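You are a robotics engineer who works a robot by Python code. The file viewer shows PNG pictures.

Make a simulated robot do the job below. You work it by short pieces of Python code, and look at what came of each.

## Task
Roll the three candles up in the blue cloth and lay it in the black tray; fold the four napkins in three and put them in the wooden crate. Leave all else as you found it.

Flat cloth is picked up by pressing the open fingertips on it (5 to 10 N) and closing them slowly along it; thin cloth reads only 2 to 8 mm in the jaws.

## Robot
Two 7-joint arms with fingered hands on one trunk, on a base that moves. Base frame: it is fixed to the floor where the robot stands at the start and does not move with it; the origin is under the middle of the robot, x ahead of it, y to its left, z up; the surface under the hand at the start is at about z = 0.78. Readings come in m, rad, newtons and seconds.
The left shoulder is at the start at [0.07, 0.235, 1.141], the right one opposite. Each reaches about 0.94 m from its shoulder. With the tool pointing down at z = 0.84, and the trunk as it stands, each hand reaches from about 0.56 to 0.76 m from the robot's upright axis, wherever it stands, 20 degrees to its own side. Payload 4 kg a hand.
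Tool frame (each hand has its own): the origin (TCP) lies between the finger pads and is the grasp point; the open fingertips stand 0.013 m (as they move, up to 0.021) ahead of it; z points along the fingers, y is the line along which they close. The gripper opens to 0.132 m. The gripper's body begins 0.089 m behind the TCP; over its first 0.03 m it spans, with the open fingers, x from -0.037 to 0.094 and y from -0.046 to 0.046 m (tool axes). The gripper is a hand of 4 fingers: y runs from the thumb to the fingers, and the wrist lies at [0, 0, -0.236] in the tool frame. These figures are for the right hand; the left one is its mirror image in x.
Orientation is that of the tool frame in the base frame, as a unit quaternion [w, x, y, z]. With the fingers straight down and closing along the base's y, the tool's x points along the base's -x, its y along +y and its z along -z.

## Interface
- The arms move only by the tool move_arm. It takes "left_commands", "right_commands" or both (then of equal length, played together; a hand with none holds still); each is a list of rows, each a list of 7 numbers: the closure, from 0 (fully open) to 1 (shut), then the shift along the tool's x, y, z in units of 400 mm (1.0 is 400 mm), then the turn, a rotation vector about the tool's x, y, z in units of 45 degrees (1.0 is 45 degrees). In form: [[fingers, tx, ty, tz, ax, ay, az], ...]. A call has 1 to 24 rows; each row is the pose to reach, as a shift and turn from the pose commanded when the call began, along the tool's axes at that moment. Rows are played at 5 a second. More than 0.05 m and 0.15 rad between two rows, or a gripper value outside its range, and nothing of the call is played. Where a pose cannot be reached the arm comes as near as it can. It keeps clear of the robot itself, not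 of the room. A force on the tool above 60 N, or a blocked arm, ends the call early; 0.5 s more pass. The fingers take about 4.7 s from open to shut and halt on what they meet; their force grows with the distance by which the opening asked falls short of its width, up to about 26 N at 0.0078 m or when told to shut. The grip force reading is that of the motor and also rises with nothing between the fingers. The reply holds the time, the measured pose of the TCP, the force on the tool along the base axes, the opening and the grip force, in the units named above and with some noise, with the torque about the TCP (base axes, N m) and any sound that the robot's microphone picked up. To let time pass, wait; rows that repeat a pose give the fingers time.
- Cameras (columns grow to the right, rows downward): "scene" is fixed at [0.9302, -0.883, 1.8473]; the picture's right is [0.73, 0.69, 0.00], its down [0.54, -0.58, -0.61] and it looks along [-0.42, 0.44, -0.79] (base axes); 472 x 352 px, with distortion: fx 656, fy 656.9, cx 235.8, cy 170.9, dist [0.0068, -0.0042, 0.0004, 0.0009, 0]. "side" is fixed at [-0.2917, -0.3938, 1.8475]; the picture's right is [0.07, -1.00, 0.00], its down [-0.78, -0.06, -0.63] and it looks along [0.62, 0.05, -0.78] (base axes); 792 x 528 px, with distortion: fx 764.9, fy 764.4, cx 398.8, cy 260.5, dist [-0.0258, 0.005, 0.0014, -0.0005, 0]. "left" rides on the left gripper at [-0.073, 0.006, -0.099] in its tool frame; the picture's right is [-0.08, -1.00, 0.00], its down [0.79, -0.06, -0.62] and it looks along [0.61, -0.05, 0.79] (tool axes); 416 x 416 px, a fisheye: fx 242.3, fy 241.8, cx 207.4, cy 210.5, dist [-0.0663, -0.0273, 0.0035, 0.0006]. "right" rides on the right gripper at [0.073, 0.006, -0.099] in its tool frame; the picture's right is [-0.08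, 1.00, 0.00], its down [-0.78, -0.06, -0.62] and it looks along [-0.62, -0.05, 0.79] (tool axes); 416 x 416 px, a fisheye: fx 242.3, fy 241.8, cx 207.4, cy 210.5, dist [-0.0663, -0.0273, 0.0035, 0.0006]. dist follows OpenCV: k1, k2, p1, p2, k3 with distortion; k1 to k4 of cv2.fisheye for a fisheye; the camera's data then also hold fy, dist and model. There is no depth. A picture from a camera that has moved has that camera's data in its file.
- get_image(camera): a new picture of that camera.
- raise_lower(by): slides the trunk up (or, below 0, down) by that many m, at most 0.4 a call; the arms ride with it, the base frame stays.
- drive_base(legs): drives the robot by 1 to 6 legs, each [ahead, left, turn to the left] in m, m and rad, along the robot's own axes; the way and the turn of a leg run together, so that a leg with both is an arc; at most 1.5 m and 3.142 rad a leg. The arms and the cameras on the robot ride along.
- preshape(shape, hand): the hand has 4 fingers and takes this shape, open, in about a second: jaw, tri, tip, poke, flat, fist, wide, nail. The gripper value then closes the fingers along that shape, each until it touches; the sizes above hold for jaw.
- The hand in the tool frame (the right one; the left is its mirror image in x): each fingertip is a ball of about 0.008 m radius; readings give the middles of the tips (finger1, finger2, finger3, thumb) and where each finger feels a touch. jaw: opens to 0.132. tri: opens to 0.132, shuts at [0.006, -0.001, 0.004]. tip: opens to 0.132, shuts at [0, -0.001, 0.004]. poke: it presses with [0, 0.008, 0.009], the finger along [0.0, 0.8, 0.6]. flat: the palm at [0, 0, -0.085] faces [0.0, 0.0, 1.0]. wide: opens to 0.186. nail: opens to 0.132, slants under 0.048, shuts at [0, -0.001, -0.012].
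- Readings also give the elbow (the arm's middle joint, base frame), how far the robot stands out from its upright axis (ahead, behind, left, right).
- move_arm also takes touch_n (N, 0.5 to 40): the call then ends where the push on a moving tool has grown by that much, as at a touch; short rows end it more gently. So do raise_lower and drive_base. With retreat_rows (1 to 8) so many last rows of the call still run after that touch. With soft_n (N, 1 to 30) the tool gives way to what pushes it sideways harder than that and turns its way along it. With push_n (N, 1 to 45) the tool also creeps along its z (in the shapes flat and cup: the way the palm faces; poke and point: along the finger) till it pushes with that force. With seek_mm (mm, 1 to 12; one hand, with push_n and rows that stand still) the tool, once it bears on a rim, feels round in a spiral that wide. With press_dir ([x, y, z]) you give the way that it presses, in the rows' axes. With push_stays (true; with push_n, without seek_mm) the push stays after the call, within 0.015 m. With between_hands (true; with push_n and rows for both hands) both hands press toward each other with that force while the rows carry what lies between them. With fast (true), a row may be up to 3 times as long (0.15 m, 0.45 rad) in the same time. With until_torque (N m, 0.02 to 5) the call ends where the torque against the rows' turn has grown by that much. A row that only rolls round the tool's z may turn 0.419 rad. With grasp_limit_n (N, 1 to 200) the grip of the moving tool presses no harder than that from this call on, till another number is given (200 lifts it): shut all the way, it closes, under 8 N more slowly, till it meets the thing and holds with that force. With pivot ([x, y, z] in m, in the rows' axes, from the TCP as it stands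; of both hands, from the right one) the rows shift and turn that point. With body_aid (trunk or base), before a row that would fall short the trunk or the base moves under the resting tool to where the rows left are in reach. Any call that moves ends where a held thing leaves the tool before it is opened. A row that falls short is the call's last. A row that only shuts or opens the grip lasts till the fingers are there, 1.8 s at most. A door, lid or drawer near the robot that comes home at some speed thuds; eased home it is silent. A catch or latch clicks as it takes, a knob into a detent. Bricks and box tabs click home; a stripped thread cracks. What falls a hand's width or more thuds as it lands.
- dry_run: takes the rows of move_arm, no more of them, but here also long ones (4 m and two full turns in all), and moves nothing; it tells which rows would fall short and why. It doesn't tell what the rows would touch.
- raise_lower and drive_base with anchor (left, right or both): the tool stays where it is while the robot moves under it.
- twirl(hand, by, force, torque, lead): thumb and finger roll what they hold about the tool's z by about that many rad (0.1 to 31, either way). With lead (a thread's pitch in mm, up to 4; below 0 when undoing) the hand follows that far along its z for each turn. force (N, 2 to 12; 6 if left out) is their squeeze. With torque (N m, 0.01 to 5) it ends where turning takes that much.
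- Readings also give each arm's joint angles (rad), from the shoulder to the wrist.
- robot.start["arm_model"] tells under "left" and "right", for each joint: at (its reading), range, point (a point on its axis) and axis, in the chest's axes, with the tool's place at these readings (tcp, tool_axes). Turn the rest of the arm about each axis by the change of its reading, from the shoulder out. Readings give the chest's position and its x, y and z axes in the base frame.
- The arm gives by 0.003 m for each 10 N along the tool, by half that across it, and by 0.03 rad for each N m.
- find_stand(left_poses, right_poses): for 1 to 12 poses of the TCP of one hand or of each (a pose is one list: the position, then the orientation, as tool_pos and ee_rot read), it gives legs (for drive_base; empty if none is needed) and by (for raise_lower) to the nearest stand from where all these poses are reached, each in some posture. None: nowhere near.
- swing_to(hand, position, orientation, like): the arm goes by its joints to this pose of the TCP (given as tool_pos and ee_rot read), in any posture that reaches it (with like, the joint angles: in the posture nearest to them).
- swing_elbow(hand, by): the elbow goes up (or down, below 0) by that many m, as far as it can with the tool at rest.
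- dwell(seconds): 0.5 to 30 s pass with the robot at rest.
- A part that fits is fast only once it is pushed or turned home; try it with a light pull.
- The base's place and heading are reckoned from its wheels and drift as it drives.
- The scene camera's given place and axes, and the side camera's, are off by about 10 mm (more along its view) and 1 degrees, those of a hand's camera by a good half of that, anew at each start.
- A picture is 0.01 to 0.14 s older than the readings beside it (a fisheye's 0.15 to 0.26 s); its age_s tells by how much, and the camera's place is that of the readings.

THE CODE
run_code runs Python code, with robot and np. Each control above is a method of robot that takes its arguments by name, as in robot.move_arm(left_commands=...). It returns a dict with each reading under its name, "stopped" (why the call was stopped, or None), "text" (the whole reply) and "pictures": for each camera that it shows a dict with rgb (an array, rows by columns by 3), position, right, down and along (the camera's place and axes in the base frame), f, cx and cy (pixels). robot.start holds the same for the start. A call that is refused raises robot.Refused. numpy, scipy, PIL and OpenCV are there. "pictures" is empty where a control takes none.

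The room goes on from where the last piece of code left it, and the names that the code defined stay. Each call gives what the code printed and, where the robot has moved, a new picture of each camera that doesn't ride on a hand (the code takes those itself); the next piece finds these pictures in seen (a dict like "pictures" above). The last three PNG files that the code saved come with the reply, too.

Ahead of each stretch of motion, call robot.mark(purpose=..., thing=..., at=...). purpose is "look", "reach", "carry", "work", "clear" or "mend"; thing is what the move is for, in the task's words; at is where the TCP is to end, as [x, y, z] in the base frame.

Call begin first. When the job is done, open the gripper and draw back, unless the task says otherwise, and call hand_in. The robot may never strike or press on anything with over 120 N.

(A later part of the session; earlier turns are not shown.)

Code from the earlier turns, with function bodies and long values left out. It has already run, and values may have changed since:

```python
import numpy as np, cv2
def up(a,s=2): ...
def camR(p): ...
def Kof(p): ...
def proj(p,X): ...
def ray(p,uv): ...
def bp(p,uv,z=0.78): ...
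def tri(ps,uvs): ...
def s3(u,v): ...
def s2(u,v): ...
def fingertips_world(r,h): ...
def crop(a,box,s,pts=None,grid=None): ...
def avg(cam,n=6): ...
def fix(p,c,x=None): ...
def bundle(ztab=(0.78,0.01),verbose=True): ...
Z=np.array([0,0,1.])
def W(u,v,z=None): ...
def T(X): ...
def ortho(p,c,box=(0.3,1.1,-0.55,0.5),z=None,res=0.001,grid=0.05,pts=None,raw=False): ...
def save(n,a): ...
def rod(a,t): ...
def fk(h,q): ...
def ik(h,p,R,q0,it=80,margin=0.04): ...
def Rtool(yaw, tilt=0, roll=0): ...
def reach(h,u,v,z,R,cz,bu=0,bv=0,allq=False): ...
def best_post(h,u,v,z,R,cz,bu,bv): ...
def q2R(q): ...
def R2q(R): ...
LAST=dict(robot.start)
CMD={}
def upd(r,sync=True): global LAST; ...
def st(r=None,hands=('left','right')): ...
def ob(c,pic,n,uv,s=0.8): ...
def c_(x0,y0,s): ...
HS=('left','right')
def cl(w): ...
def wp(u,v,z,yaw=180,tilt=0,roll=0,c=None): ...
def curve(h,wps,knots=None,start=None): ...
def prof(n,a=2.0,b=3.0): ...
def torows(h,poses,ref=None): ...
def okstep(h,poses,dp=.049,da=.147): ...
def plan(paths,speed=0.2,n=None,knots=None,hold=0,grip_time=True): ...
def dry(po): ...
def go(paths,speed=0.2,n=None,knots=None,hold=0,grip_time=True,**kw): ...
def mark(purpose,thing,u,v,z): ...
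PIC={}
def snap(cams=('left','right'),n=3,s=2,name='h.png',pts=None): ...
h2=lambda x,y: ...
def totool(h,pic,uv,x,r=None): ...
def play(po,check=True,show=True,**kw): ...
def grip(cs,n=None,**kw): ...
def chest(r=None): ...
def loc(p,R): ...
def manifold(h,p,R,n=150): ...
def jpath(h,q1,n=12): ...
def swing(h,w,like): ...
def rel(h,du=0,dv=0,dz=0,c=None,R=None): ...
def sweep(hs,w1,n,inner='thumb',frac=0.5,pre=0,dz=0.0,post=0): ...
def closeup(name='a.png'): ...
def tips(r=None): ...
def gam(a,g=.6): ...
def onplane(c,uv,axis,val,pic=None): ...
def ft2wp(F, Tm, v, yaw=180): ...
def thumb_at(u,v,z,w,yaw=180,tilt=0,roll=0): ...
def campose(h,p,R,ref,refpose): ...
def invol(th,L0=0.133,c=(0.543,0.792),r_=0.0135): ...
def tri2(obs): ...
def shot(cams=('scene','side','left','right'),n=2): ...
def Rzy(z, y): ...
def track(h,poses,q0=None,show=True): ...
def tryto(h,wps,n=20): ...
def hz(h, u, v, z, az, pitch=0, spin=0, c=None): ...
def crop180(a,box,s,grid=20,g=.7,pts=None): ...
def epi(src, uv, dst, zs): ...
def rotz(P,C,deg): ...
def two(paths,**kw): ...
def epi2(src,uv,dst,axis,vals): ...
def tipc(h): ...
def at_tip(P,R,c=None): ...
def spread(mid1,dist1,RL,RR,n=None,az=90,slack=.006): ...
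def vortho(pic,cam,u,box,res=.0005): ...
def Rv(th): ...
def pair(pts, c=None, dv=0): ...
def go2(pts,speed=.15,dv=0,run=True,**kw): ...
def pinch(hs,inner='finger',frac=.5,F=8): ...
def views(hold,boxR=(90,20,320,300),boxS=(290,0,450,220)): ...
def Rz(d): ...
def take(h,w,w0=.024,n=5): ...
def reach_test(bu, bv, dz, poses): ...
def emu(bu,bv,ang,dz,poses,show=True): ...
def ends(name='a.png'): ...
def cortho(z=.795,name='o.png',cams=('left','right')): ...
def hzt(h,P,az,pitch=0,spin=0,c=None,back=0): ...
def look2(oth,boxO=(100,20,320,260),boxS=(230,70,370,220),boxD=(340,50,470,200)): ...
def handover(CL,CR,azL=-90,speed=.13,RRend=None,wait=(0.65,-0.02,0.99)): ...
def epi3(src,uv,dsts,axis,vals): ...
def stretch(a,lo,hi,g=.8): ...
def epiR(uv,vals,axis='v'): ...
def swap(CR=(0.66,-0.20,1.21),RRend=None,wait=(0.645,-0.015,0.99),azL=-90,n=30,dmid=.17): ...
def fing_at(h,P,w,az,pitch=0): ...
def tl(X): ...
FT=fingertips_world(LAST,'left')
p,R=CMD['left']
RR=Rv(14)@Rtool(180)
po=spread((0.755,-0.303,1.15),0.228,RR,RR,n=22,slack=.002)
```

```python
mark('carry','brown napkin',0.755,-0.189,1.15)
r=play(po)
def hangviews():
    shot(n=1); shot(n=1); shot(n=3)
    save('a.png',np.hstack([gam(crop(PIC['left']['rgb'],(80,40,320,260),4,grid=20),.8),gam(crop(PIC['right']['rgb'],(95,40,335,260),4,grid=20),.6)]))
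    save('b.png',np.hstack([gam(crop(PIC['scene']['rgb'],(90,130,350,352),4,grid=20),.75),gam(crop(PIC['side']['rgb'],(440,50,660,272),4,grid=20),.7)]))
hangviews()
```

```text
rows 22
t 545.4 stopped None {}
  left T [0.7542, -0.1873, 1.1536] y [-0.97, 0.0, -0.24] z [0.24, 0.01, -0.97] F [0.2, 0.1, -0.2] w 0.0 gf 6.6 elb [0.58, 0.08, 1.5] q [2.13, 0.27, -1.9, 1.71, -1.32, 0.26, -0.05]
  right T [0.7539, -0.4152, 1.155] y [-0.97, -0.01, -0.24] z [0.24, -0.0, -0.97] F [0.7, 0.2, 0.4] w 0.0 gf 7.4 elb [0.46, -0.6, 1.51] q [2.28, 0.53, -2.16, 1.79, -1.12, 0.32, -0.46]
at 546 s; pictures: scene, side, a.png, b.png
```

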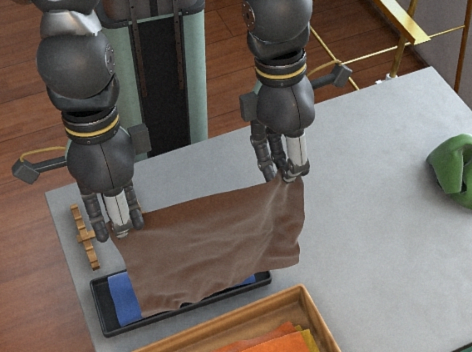

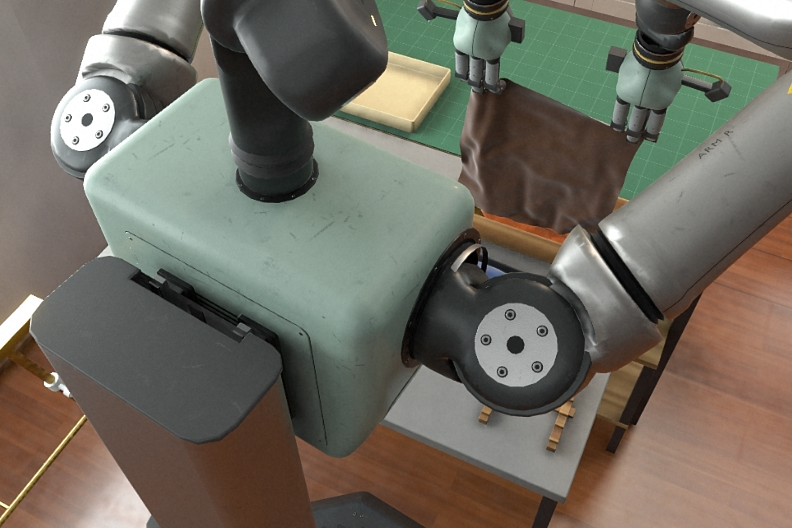

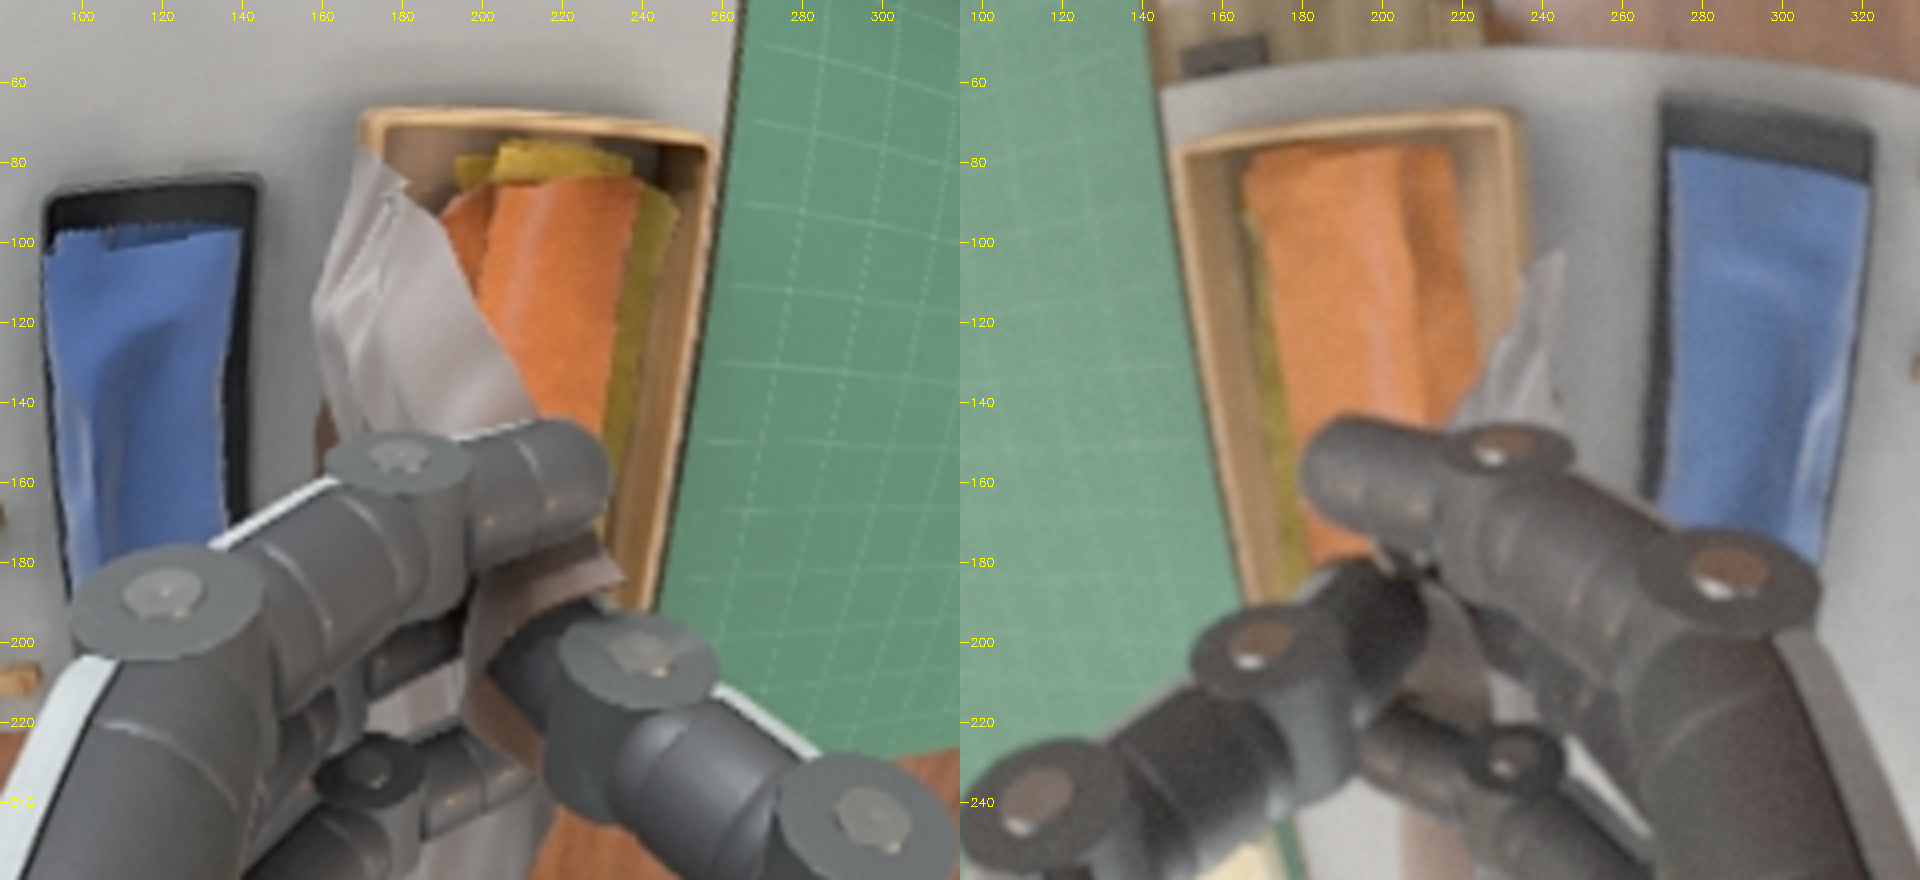

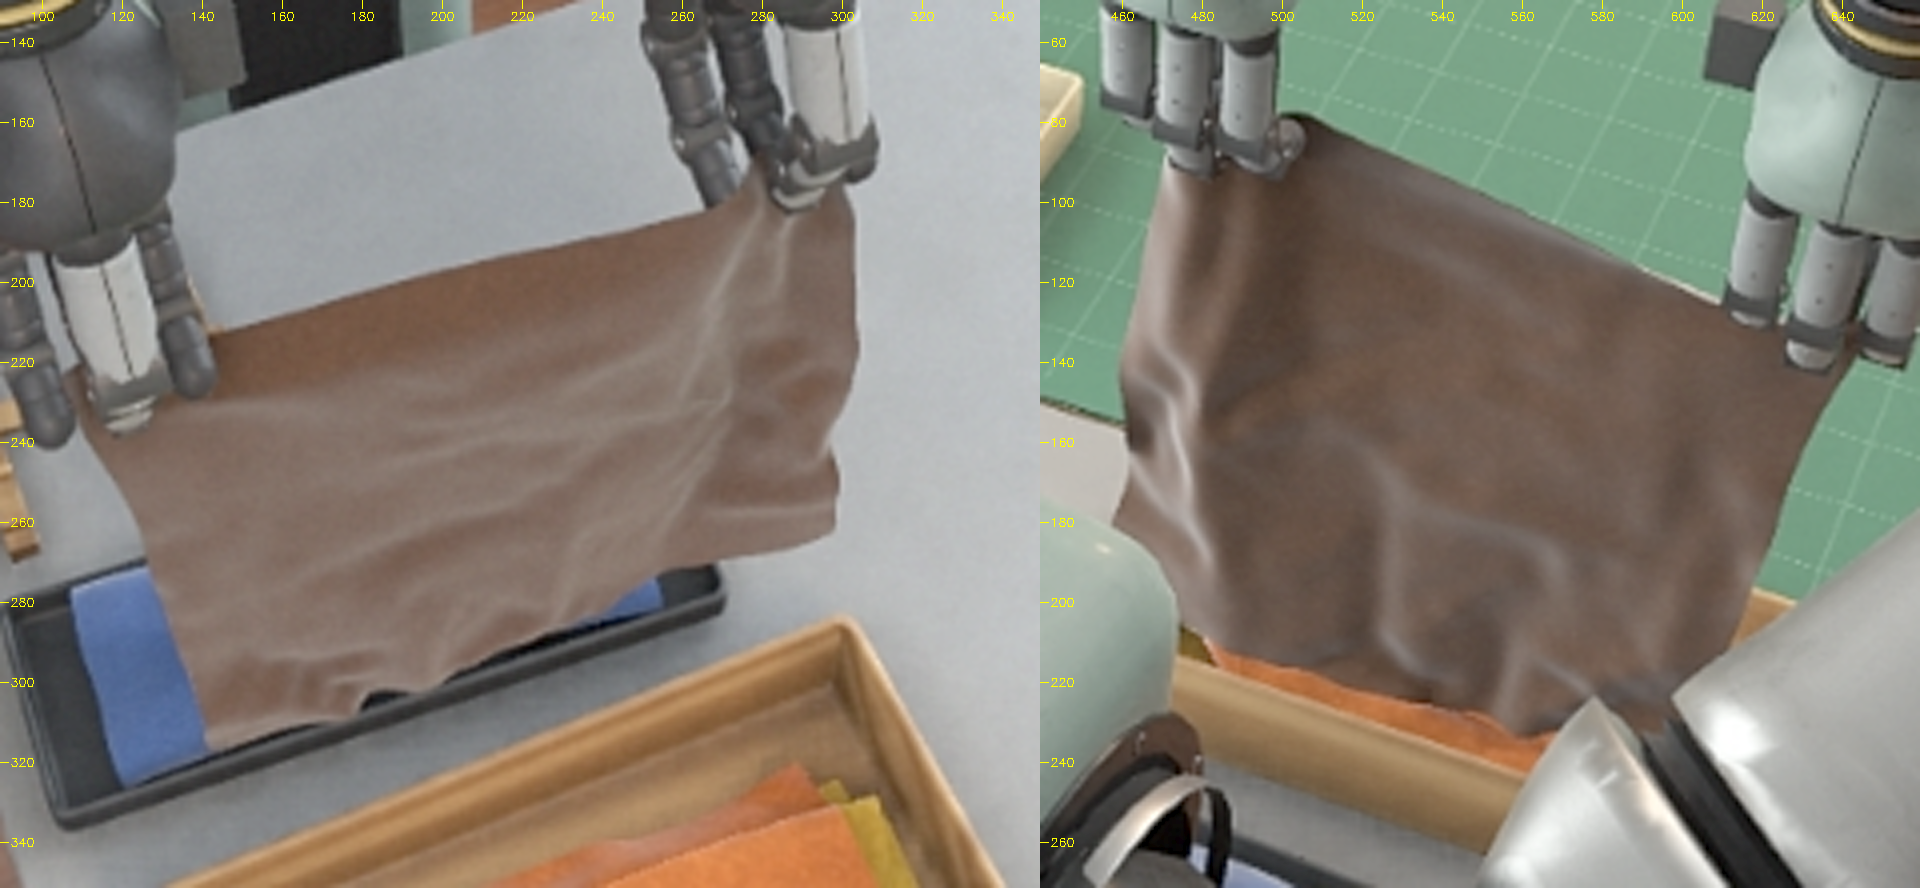

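```python
print('BL',tri2([(PIC['scene'],'scene',(298,262)),(PIC['left'],'left',(172,77)),(PIC['side'],'side',(458,179))]))
print('BR',tri2([(PIC['scene'],'scene',(141,317)),(PIC['right'],'right',(245,102))]))
for uv in [(178,307),(196,302),(232,284),(255,272),(280,266)]:
    o=[]
    for z in (.885,.90,.915,.93):
        X=onplane('scene',np.array([uv],float),'z',z)[0]; o.append((X.round(3).tolist(),proj(fix(PIC['side'],'side'),np.array([W(*X)]))[0].round(0).tolist()))
    print(uv,o)
save('a.png',np.hstack([gam(vortho(PIC[c],c,.757,(-.46,-.12,.87,1.19),res=.0004),.7) for c in ('scene','side')]))
```

```text
BL (array([ 0.7654, -0.1494,  0.9197]), [0.0045, 0.0055, 0.0041])
BR (array([ 0.7554, -0.4146,  0.9065]), [0.0007, 0.0007])
(178, 307) [([0.752, -0.354, 0.885], [565.0, 240.0]), ([0.759, -0.355, 0.9], [569.0, 232.0]), ([0.765, -0.357, 0.915], [572.0, 223.0]), ([0.772, -0.359, 0.93], [576.0, 215.0])]
(196, 302) [([0.755, -0.324, 0.885], [549.0, 233.0]), ([0.761, -0.326, 0.9], [553.0, 225.0]), ([0.768, -0.328, 0.915], [557.0, 216.0]), ([0.775, -0.331, 0.93], [561.0, 208.0])]
(232, 284) [([0.748, -0.259, 0.885], [511.0, 223.0]), ([0.755, -0.262, 0.9], [515.0, 215.0]), ([0.762, -0.265, 0.915], [520.0, 207.0]), ([0.769, -0.268, 0.93], [524.0, 198.0])]
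(255, 272) [([0.742, -0.215, 0.885], [486.0, 216.0]), ([0.749, -0.219, 0.9], [491.0, 208.0]), ([0.756, -0.223, 0.915], [495.0, 200.0]), ([0.763, -0.227, 0.93], [500.0, 192.0])]
(280, 266) [([0.748, -0.173, 0.885], [465.0, 206.0]), ([0.755, -0.177, 0.9], [469.0, 198.0]), ([0.762, -0.182, 0.915], [474.0, 190.0]), ([0.769, -0.186, 0.93], [479.0, 183.0])]
at 546 s; pictures: a.png
```

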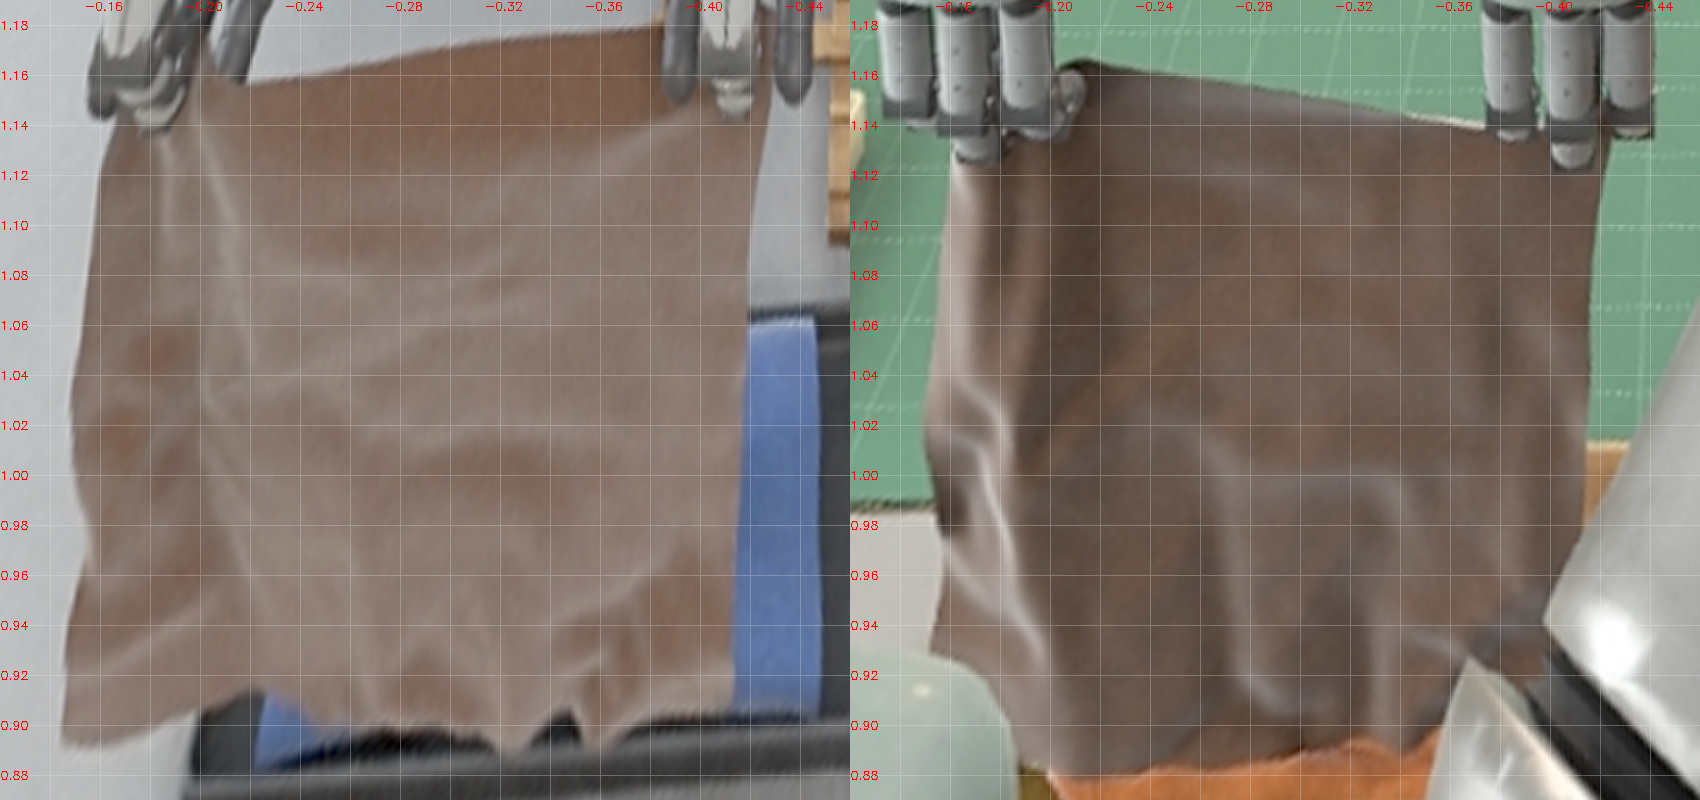

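```python
for h in HS: CMD[h]=(np.array(LAST[h+'_tool_pos']),CMD[h][1])
SP={'left':-0.204,'right':-0.434}
mark('work','brown napkin',0.908,-0.204,0.991)
pts=[(0.80,1.147,16),(0.83,1.118,18),(0.834,1.082,18),(0.843,1.053,18),(0.877,1.021,18),(0.908,0.991,18)]
po=go2(pts,speed=.09,run=False)
r=play(po)
ends(); cortho(z=.808)
```

```text
16 True
left err 0.0003 margin 0.16 q [ 1.77  0.02 -2.16  1.03 -1.03  0.18 -0.38] elb [ 0.62 -0.01  1.38]
right err 0.0003 margin 0.26 q [ 1.83  0.27 -2.3   1.12 -0.83  0.27 -0.7 ] elb [ 0.55 -0.53  1.39]
rows 16
t 549.7 stopped None {}
  left T [0.9069, -0.2028, 0.9961] y [-0.95, 0.0, -0.31] z [0.31, 0.01, -0.95] F [-0.5, 0.2, -0.4] w 0.0 gf 6.9 elb [0.62, -0.01, 1.39] q [1.8, 0.02, -2.19, 1.06, -1.01, 0.19, -0.35]
  right T [0.9076, -0.4335, 0.9968] y [-0.95, -0.0, -0.31] z [0.31, 0.0, -0.95] F [0.5, 0.2, 0.7] w 0.0 gf 7.0 elb [0.55, -0.54, 1.38] q [1.8, 0.31, -2.18, 1.12, -0.92, 0.2, -0.77]
at 550 s; pictures: scene, side, a.png, o.png
```

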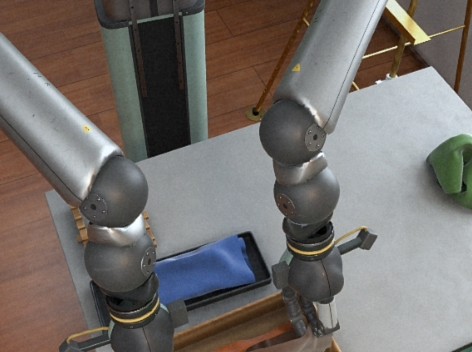

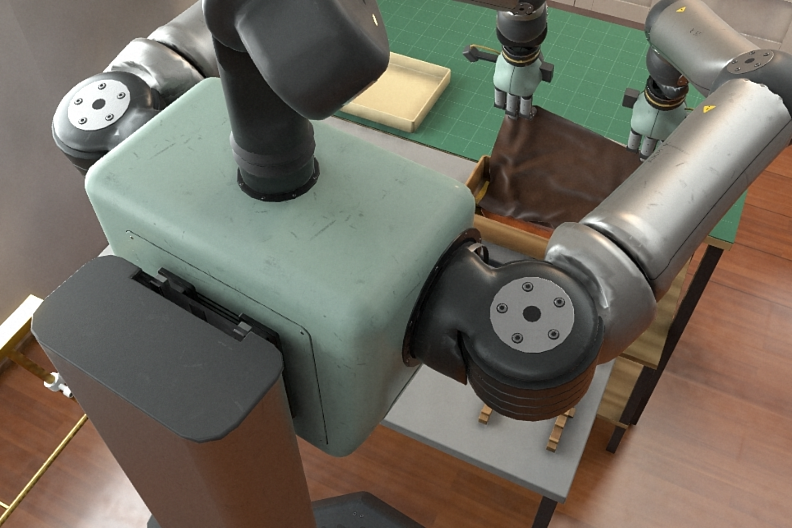

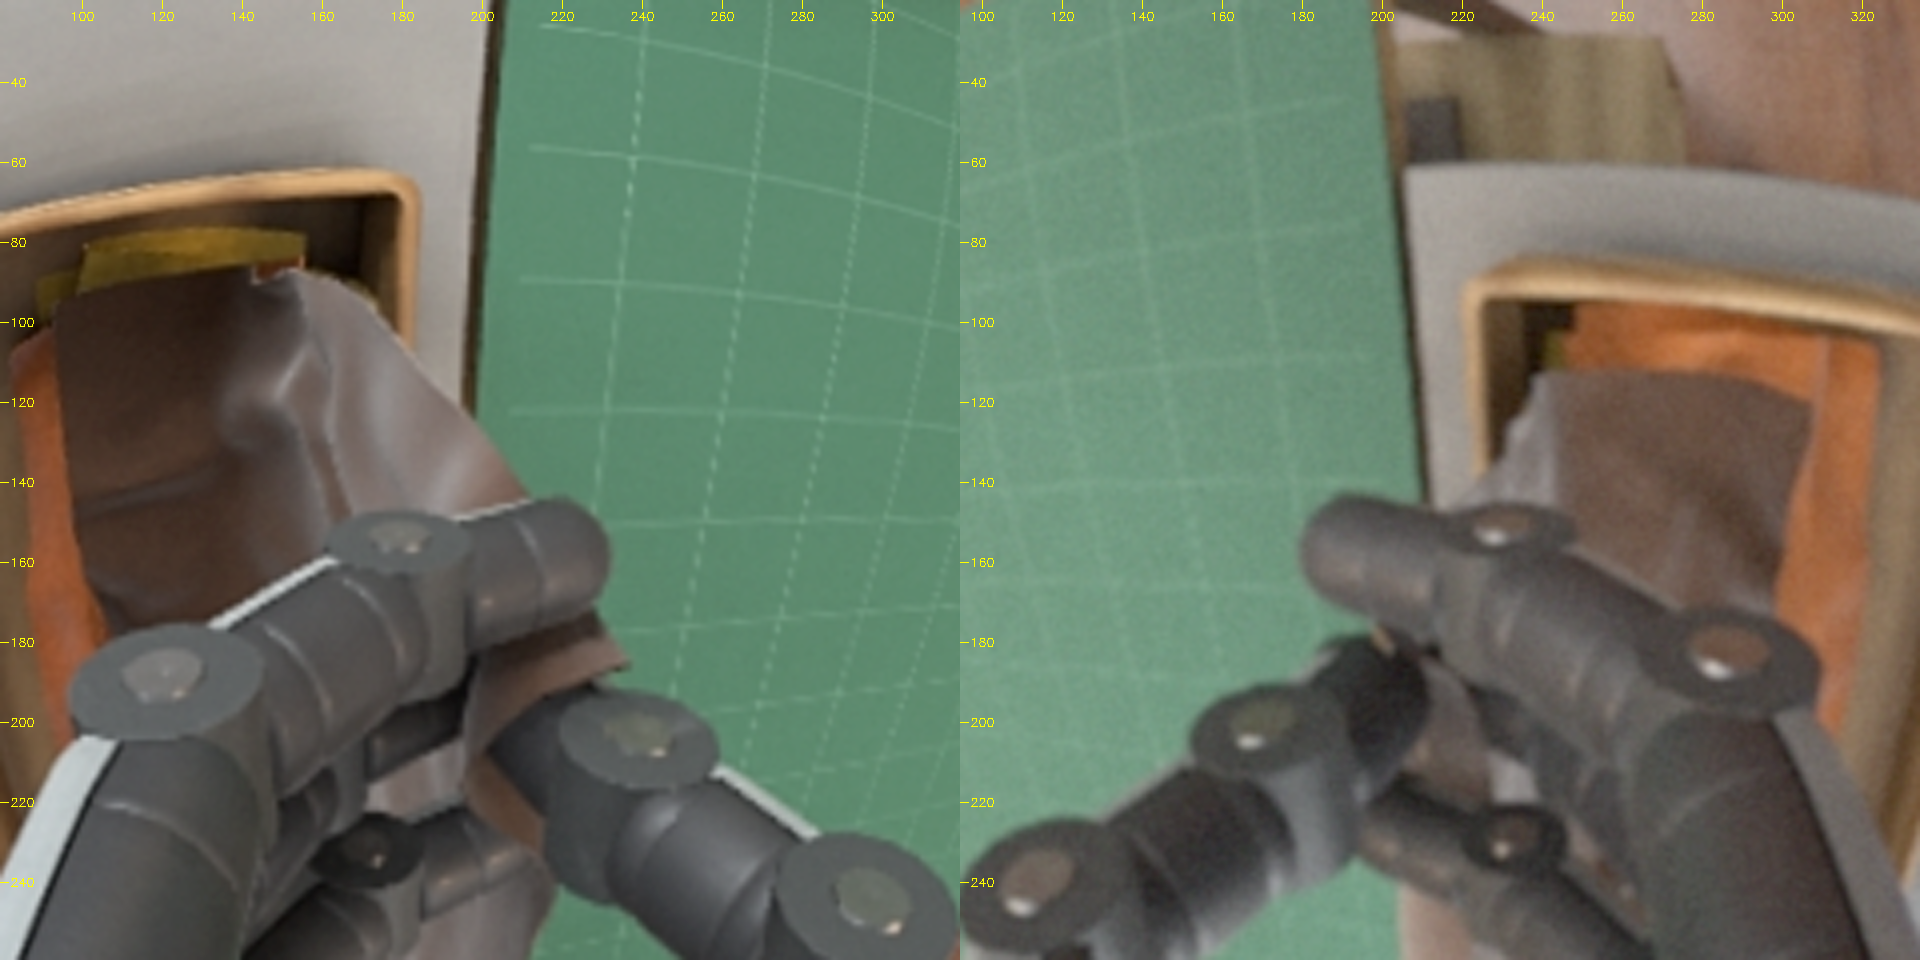

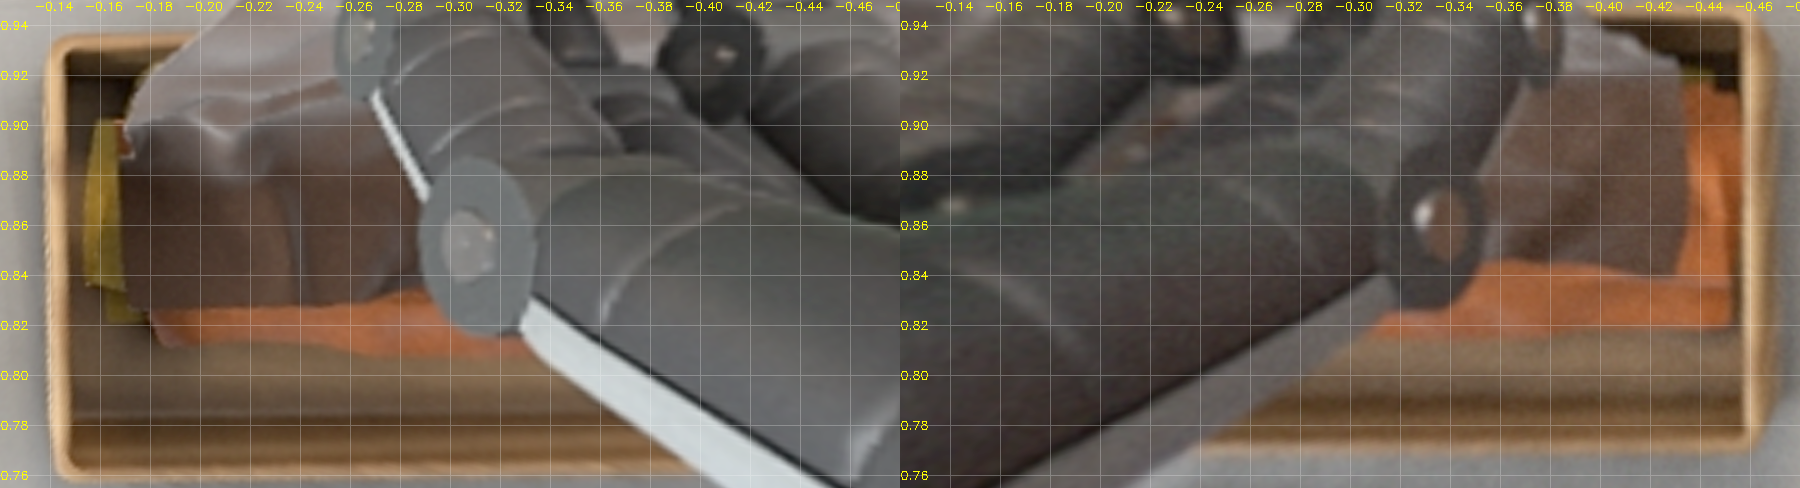

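```python
mark('work','brown napkin',0.806,-0.204,0.886)
r=go2([(0.902,0.978,18),(0.858,0.936,18),(0.805,0.886,18)],speed=.07)
ends(); cortho(z=.812)
```

```text
rows 13
t 553.0 stopped None {}
  left T [0.8043, -0.2024, 0.8908] y [-0.95, -0.0, -0.31] z [0.31, 0.01, -0.95] F [-0.2, -0.7, -0.4] w 0.0 gf 6.5 elb [0.63, 0.03, 1.33] q [1.65, 0.13, -2.13, 1.42, -0.99, -0.17, -0.14]
  right T [0.8036, -0.4343, 0.8908] y [-0.95, -0.01, -0.31] z [0.31, -0.0, -0.95] F [1.0, 0.8, 1.0] w 0.0 gf 6.8 elb [0.52, -0.6, 1.33] q [1.66, 0.52, -2.15, 1.52, -0.84, -0.16, -0.68]
at 553 s; pictures: scene, side, a.png, o.png
```

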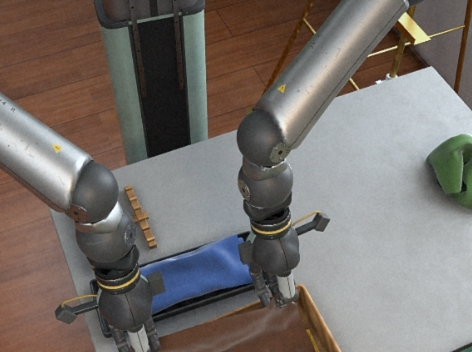

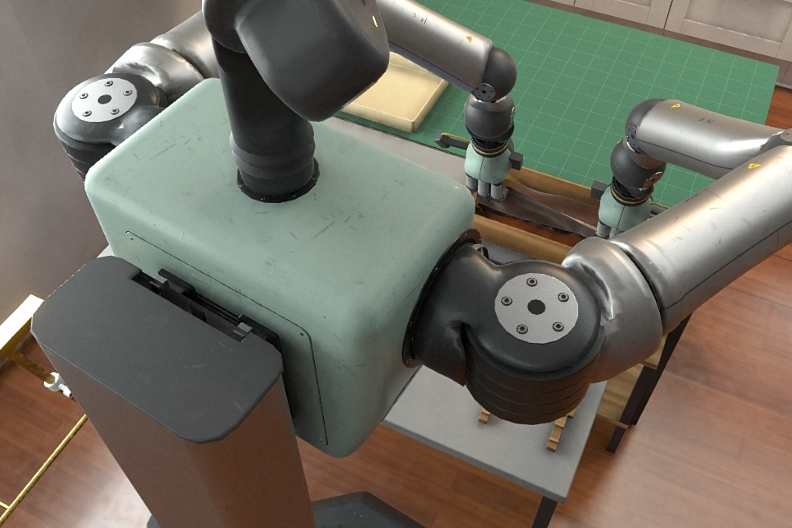

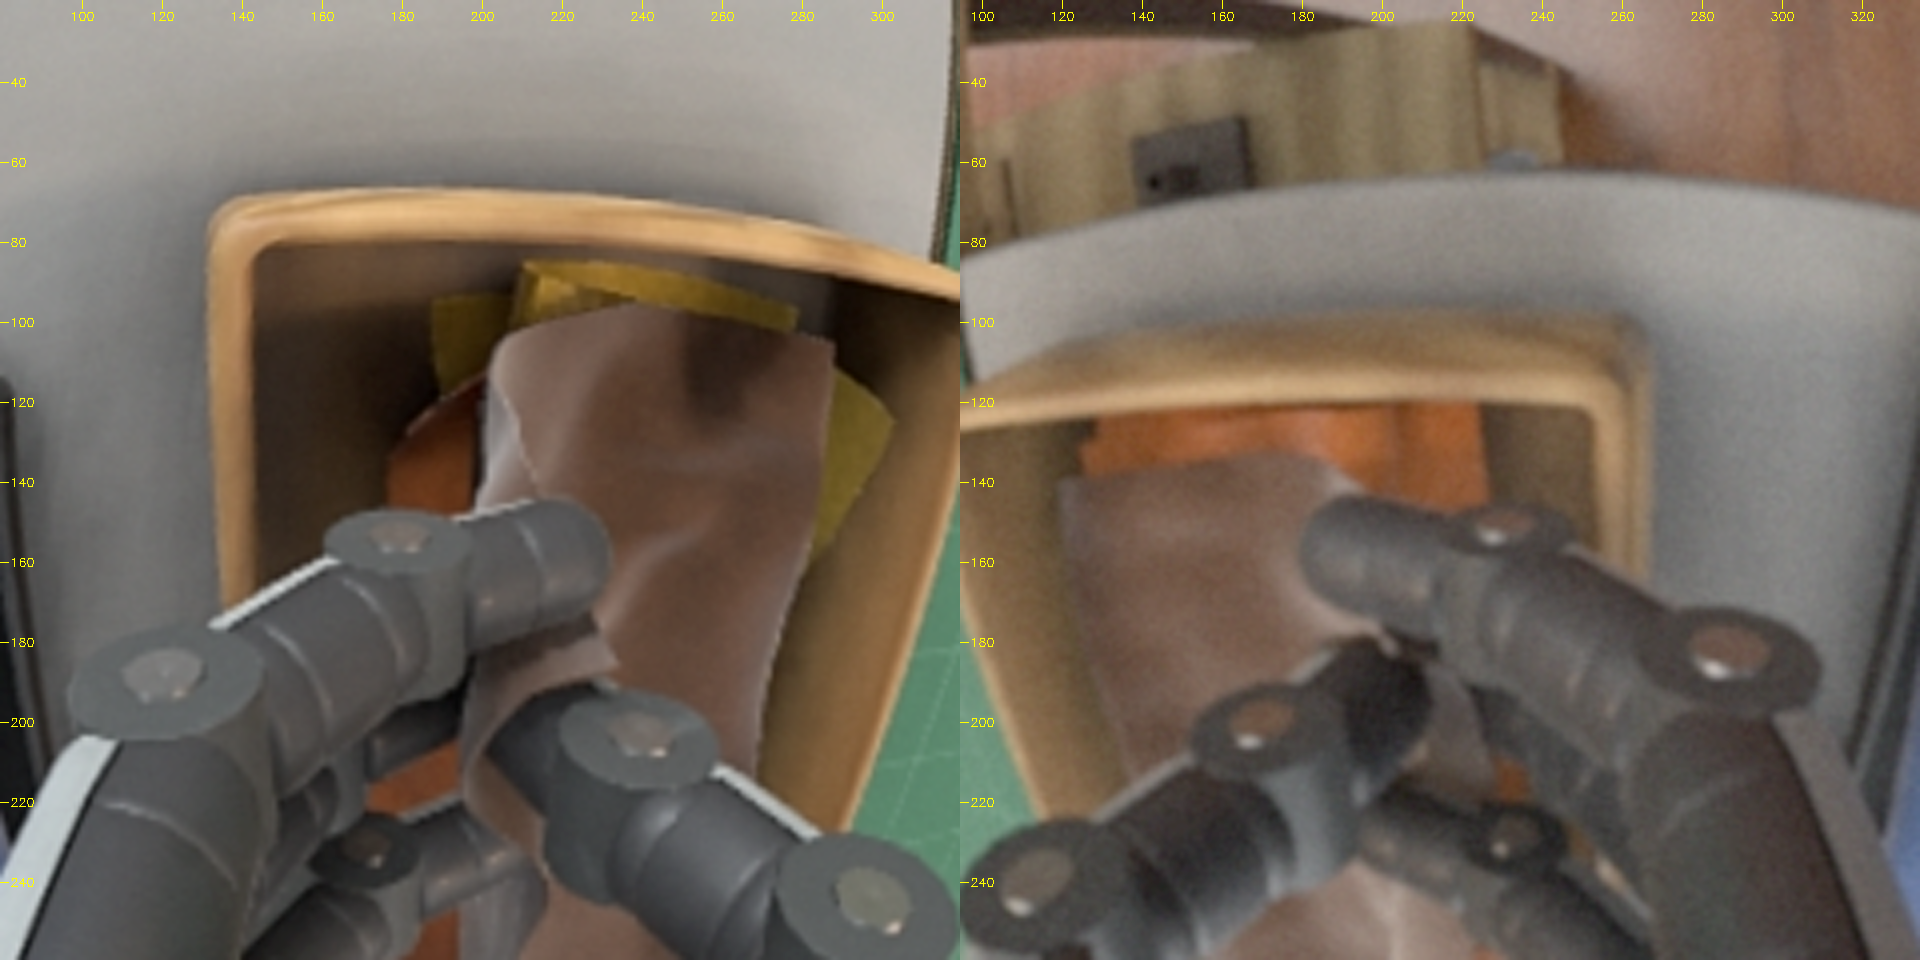

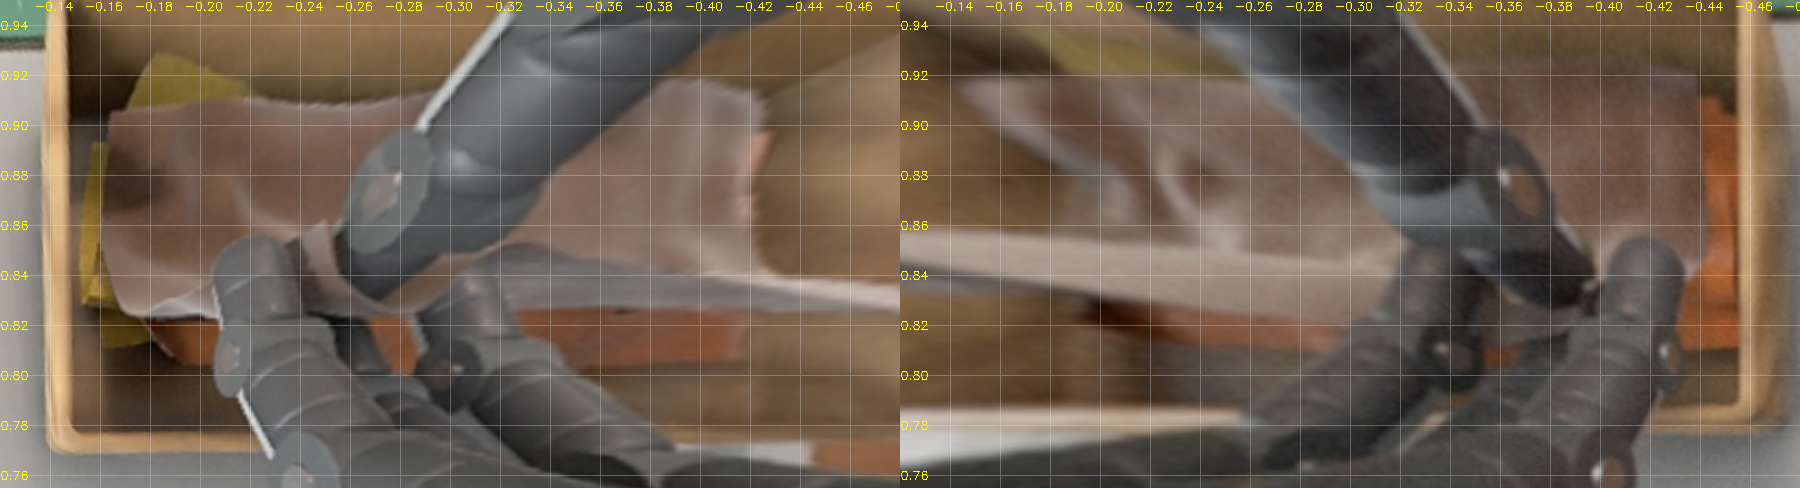

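```python
mark('work','brown napkin',0.868,-0.203,0.857)
SP={'left':-0.203,'right':-0.431}
r=go2([(0.811,0.876,15),(0.84,0.867,11),(0.868,0.857,7)],speed=.06)
ends(); cortho(z=.815)
```

```text
rows 8
t 555.7 stopped None {}
  left T [0.8681, -0.2005, 0.8624] y [-0.99, 0.0, -0.13] z [0.13, 0.01, -0.99] F [0.2, 0.1, 0.3] w 0.0 gf 7.3 elb [0.62, -0.04, 1.29] q [1.52, -0.06, -2.21, 0.78, -1.0, 0.28, -0.48]
  right T [0.8685, -0.4316, 0.8625] y [-0.99, -0.0, -0.13] z [0.13, -0.0, -0.99] F [0.3, 0.0, 0.5] w 0.0 gf 7.3 elb [0.57, -0.49, 1.29] q [1.53, 0.18, -2.2, 0.83, -0.94, 0.29, -0.89]
at 556 s; pictures: scene, side, a.png, o.png
```

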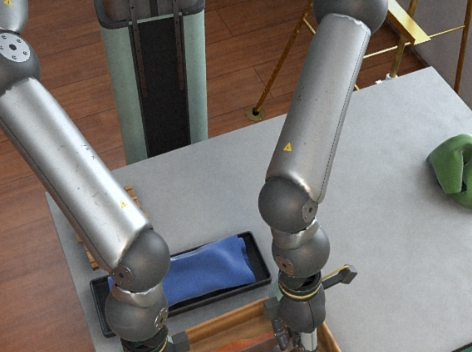

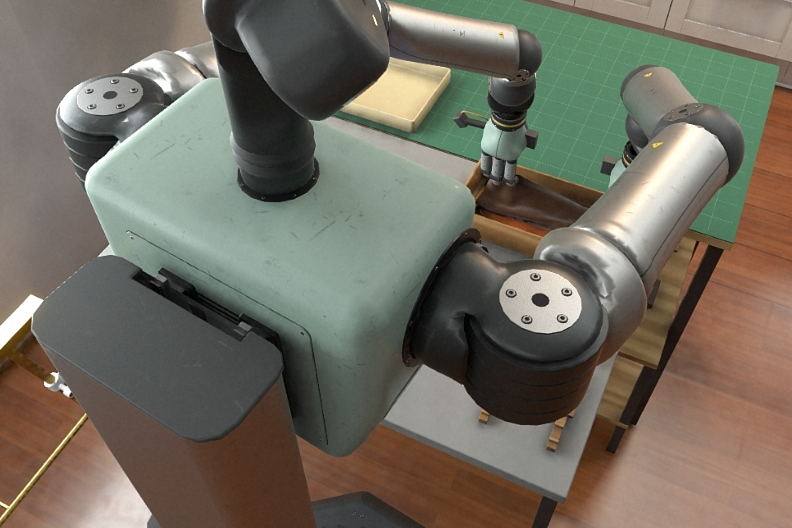

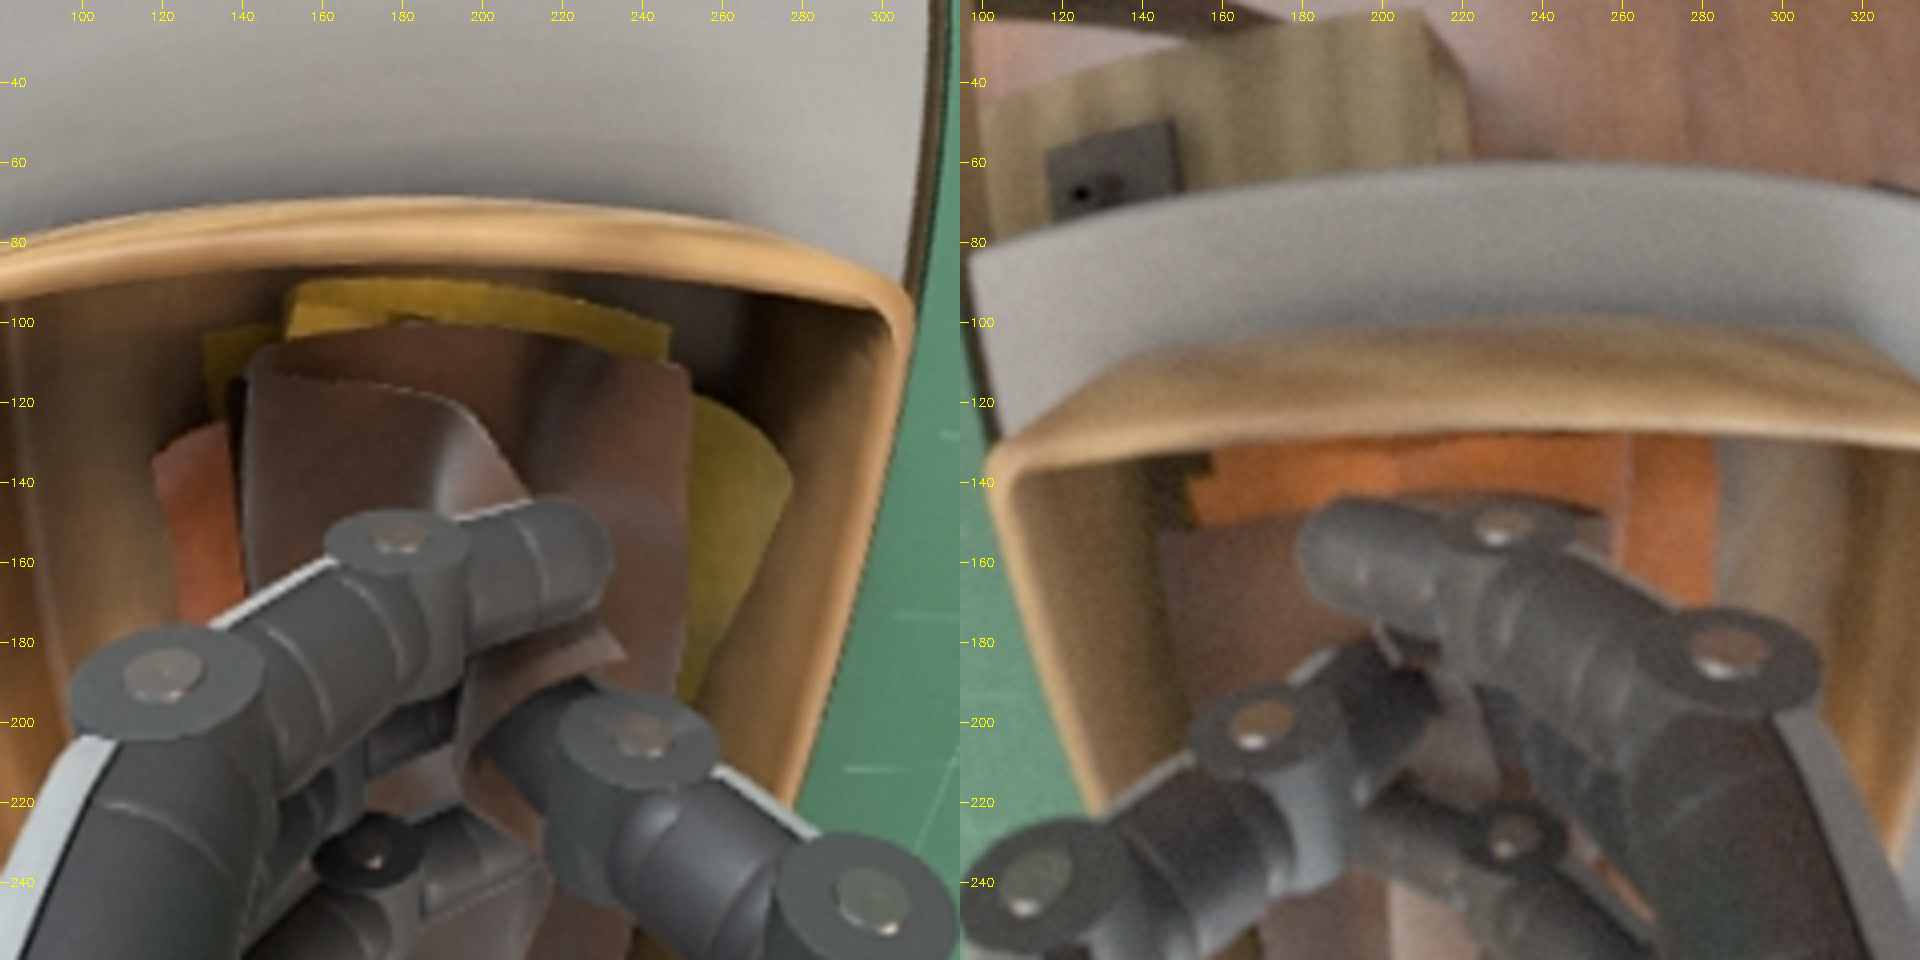

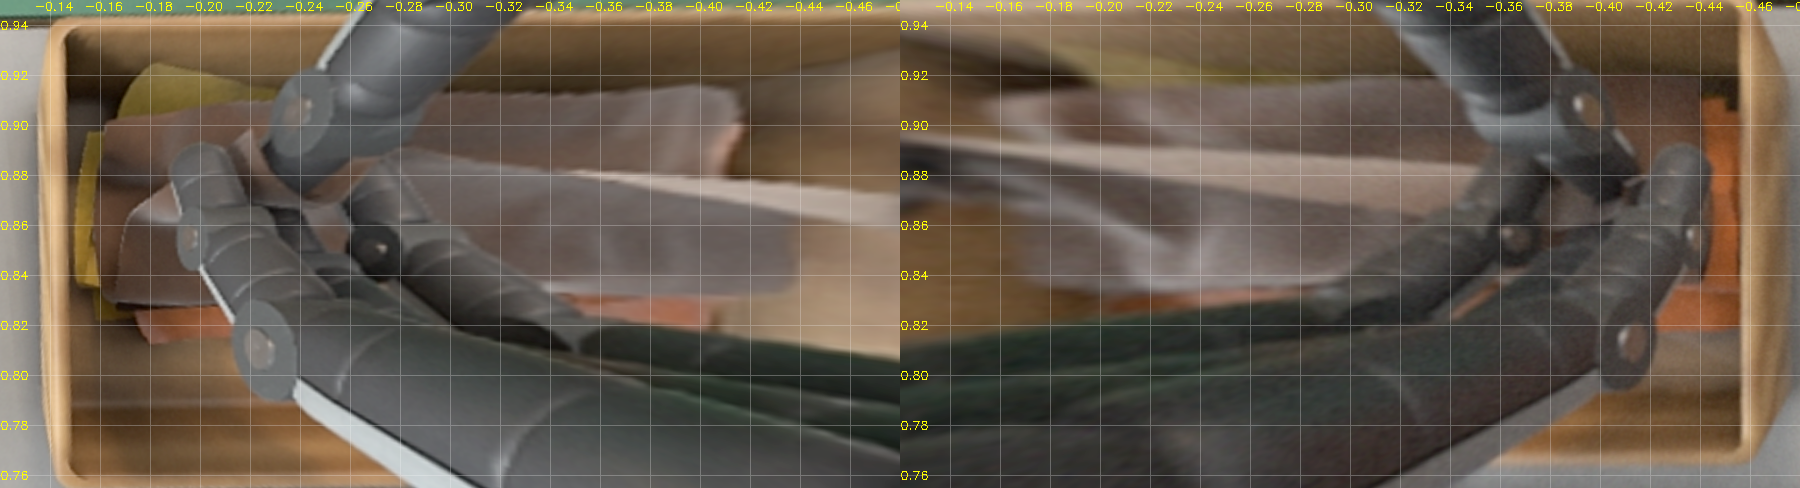

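```python
mark('clear','brown napkin',0.885,-0.203,0.95)
pts=[(0.875,0.856,7,1.0),(0.883,0.854,6,1.0),(0.888,0.853,6,cl(.006)),(0.892,0.853,6,cl(.012)),(0.896,0.855,6,cl(.017)),(0.901,0.860,7,cl(.022)),(0.906,0.869,7,cl(.027)),(0.909,0.883,8,cl(.031)),(0.906,0.902,9,cl(.035)),(0.899,0.923,10,cl(.036)),(0.89,0.942,10,cl(.036)),(0.882,0.952,10,cl(.036))]
r=play(pair(pts))
shot(n=1); shot(n=3)
save('a.png',np.hstack([gam(crop(PIC['left']['rgb'],(60,50,280,310),4,grid=20),.75),gam(crop(PIC['right']['rgb'],(140,50,360,310),4,grid=20),.6)]))
cortho(z=.818)
```

```text
rows 12
t 558.7 stopped None {}
  left T [0.881, -0.201, 0.9574] y [-0.98, 0.0, -0.17] z [0.17, 0.01, -0.98] F [-0.1, 0.5, 0.0] w 0.035 gf 0.0 elb [0.62, -0.01, 1.35] q [1.7, 0.01, -2.13, 0.95, -1.1, 0.25, -0.45]
  right T [0.8814, -0.4318, 0.9574] y [-0.99, -0.0, -0.17] z [0.17, -0.0, -0.99] F [0.5, -0.4, 0.4] w 0.0363 gf 0.1 elb [0.56, -0.52, 1.33] q [1.63, 0.28, -1.96, 0.94, -1.15, 0.16, -0.96]
at 559 s; pictures: scene, side, a.png, o.png
```

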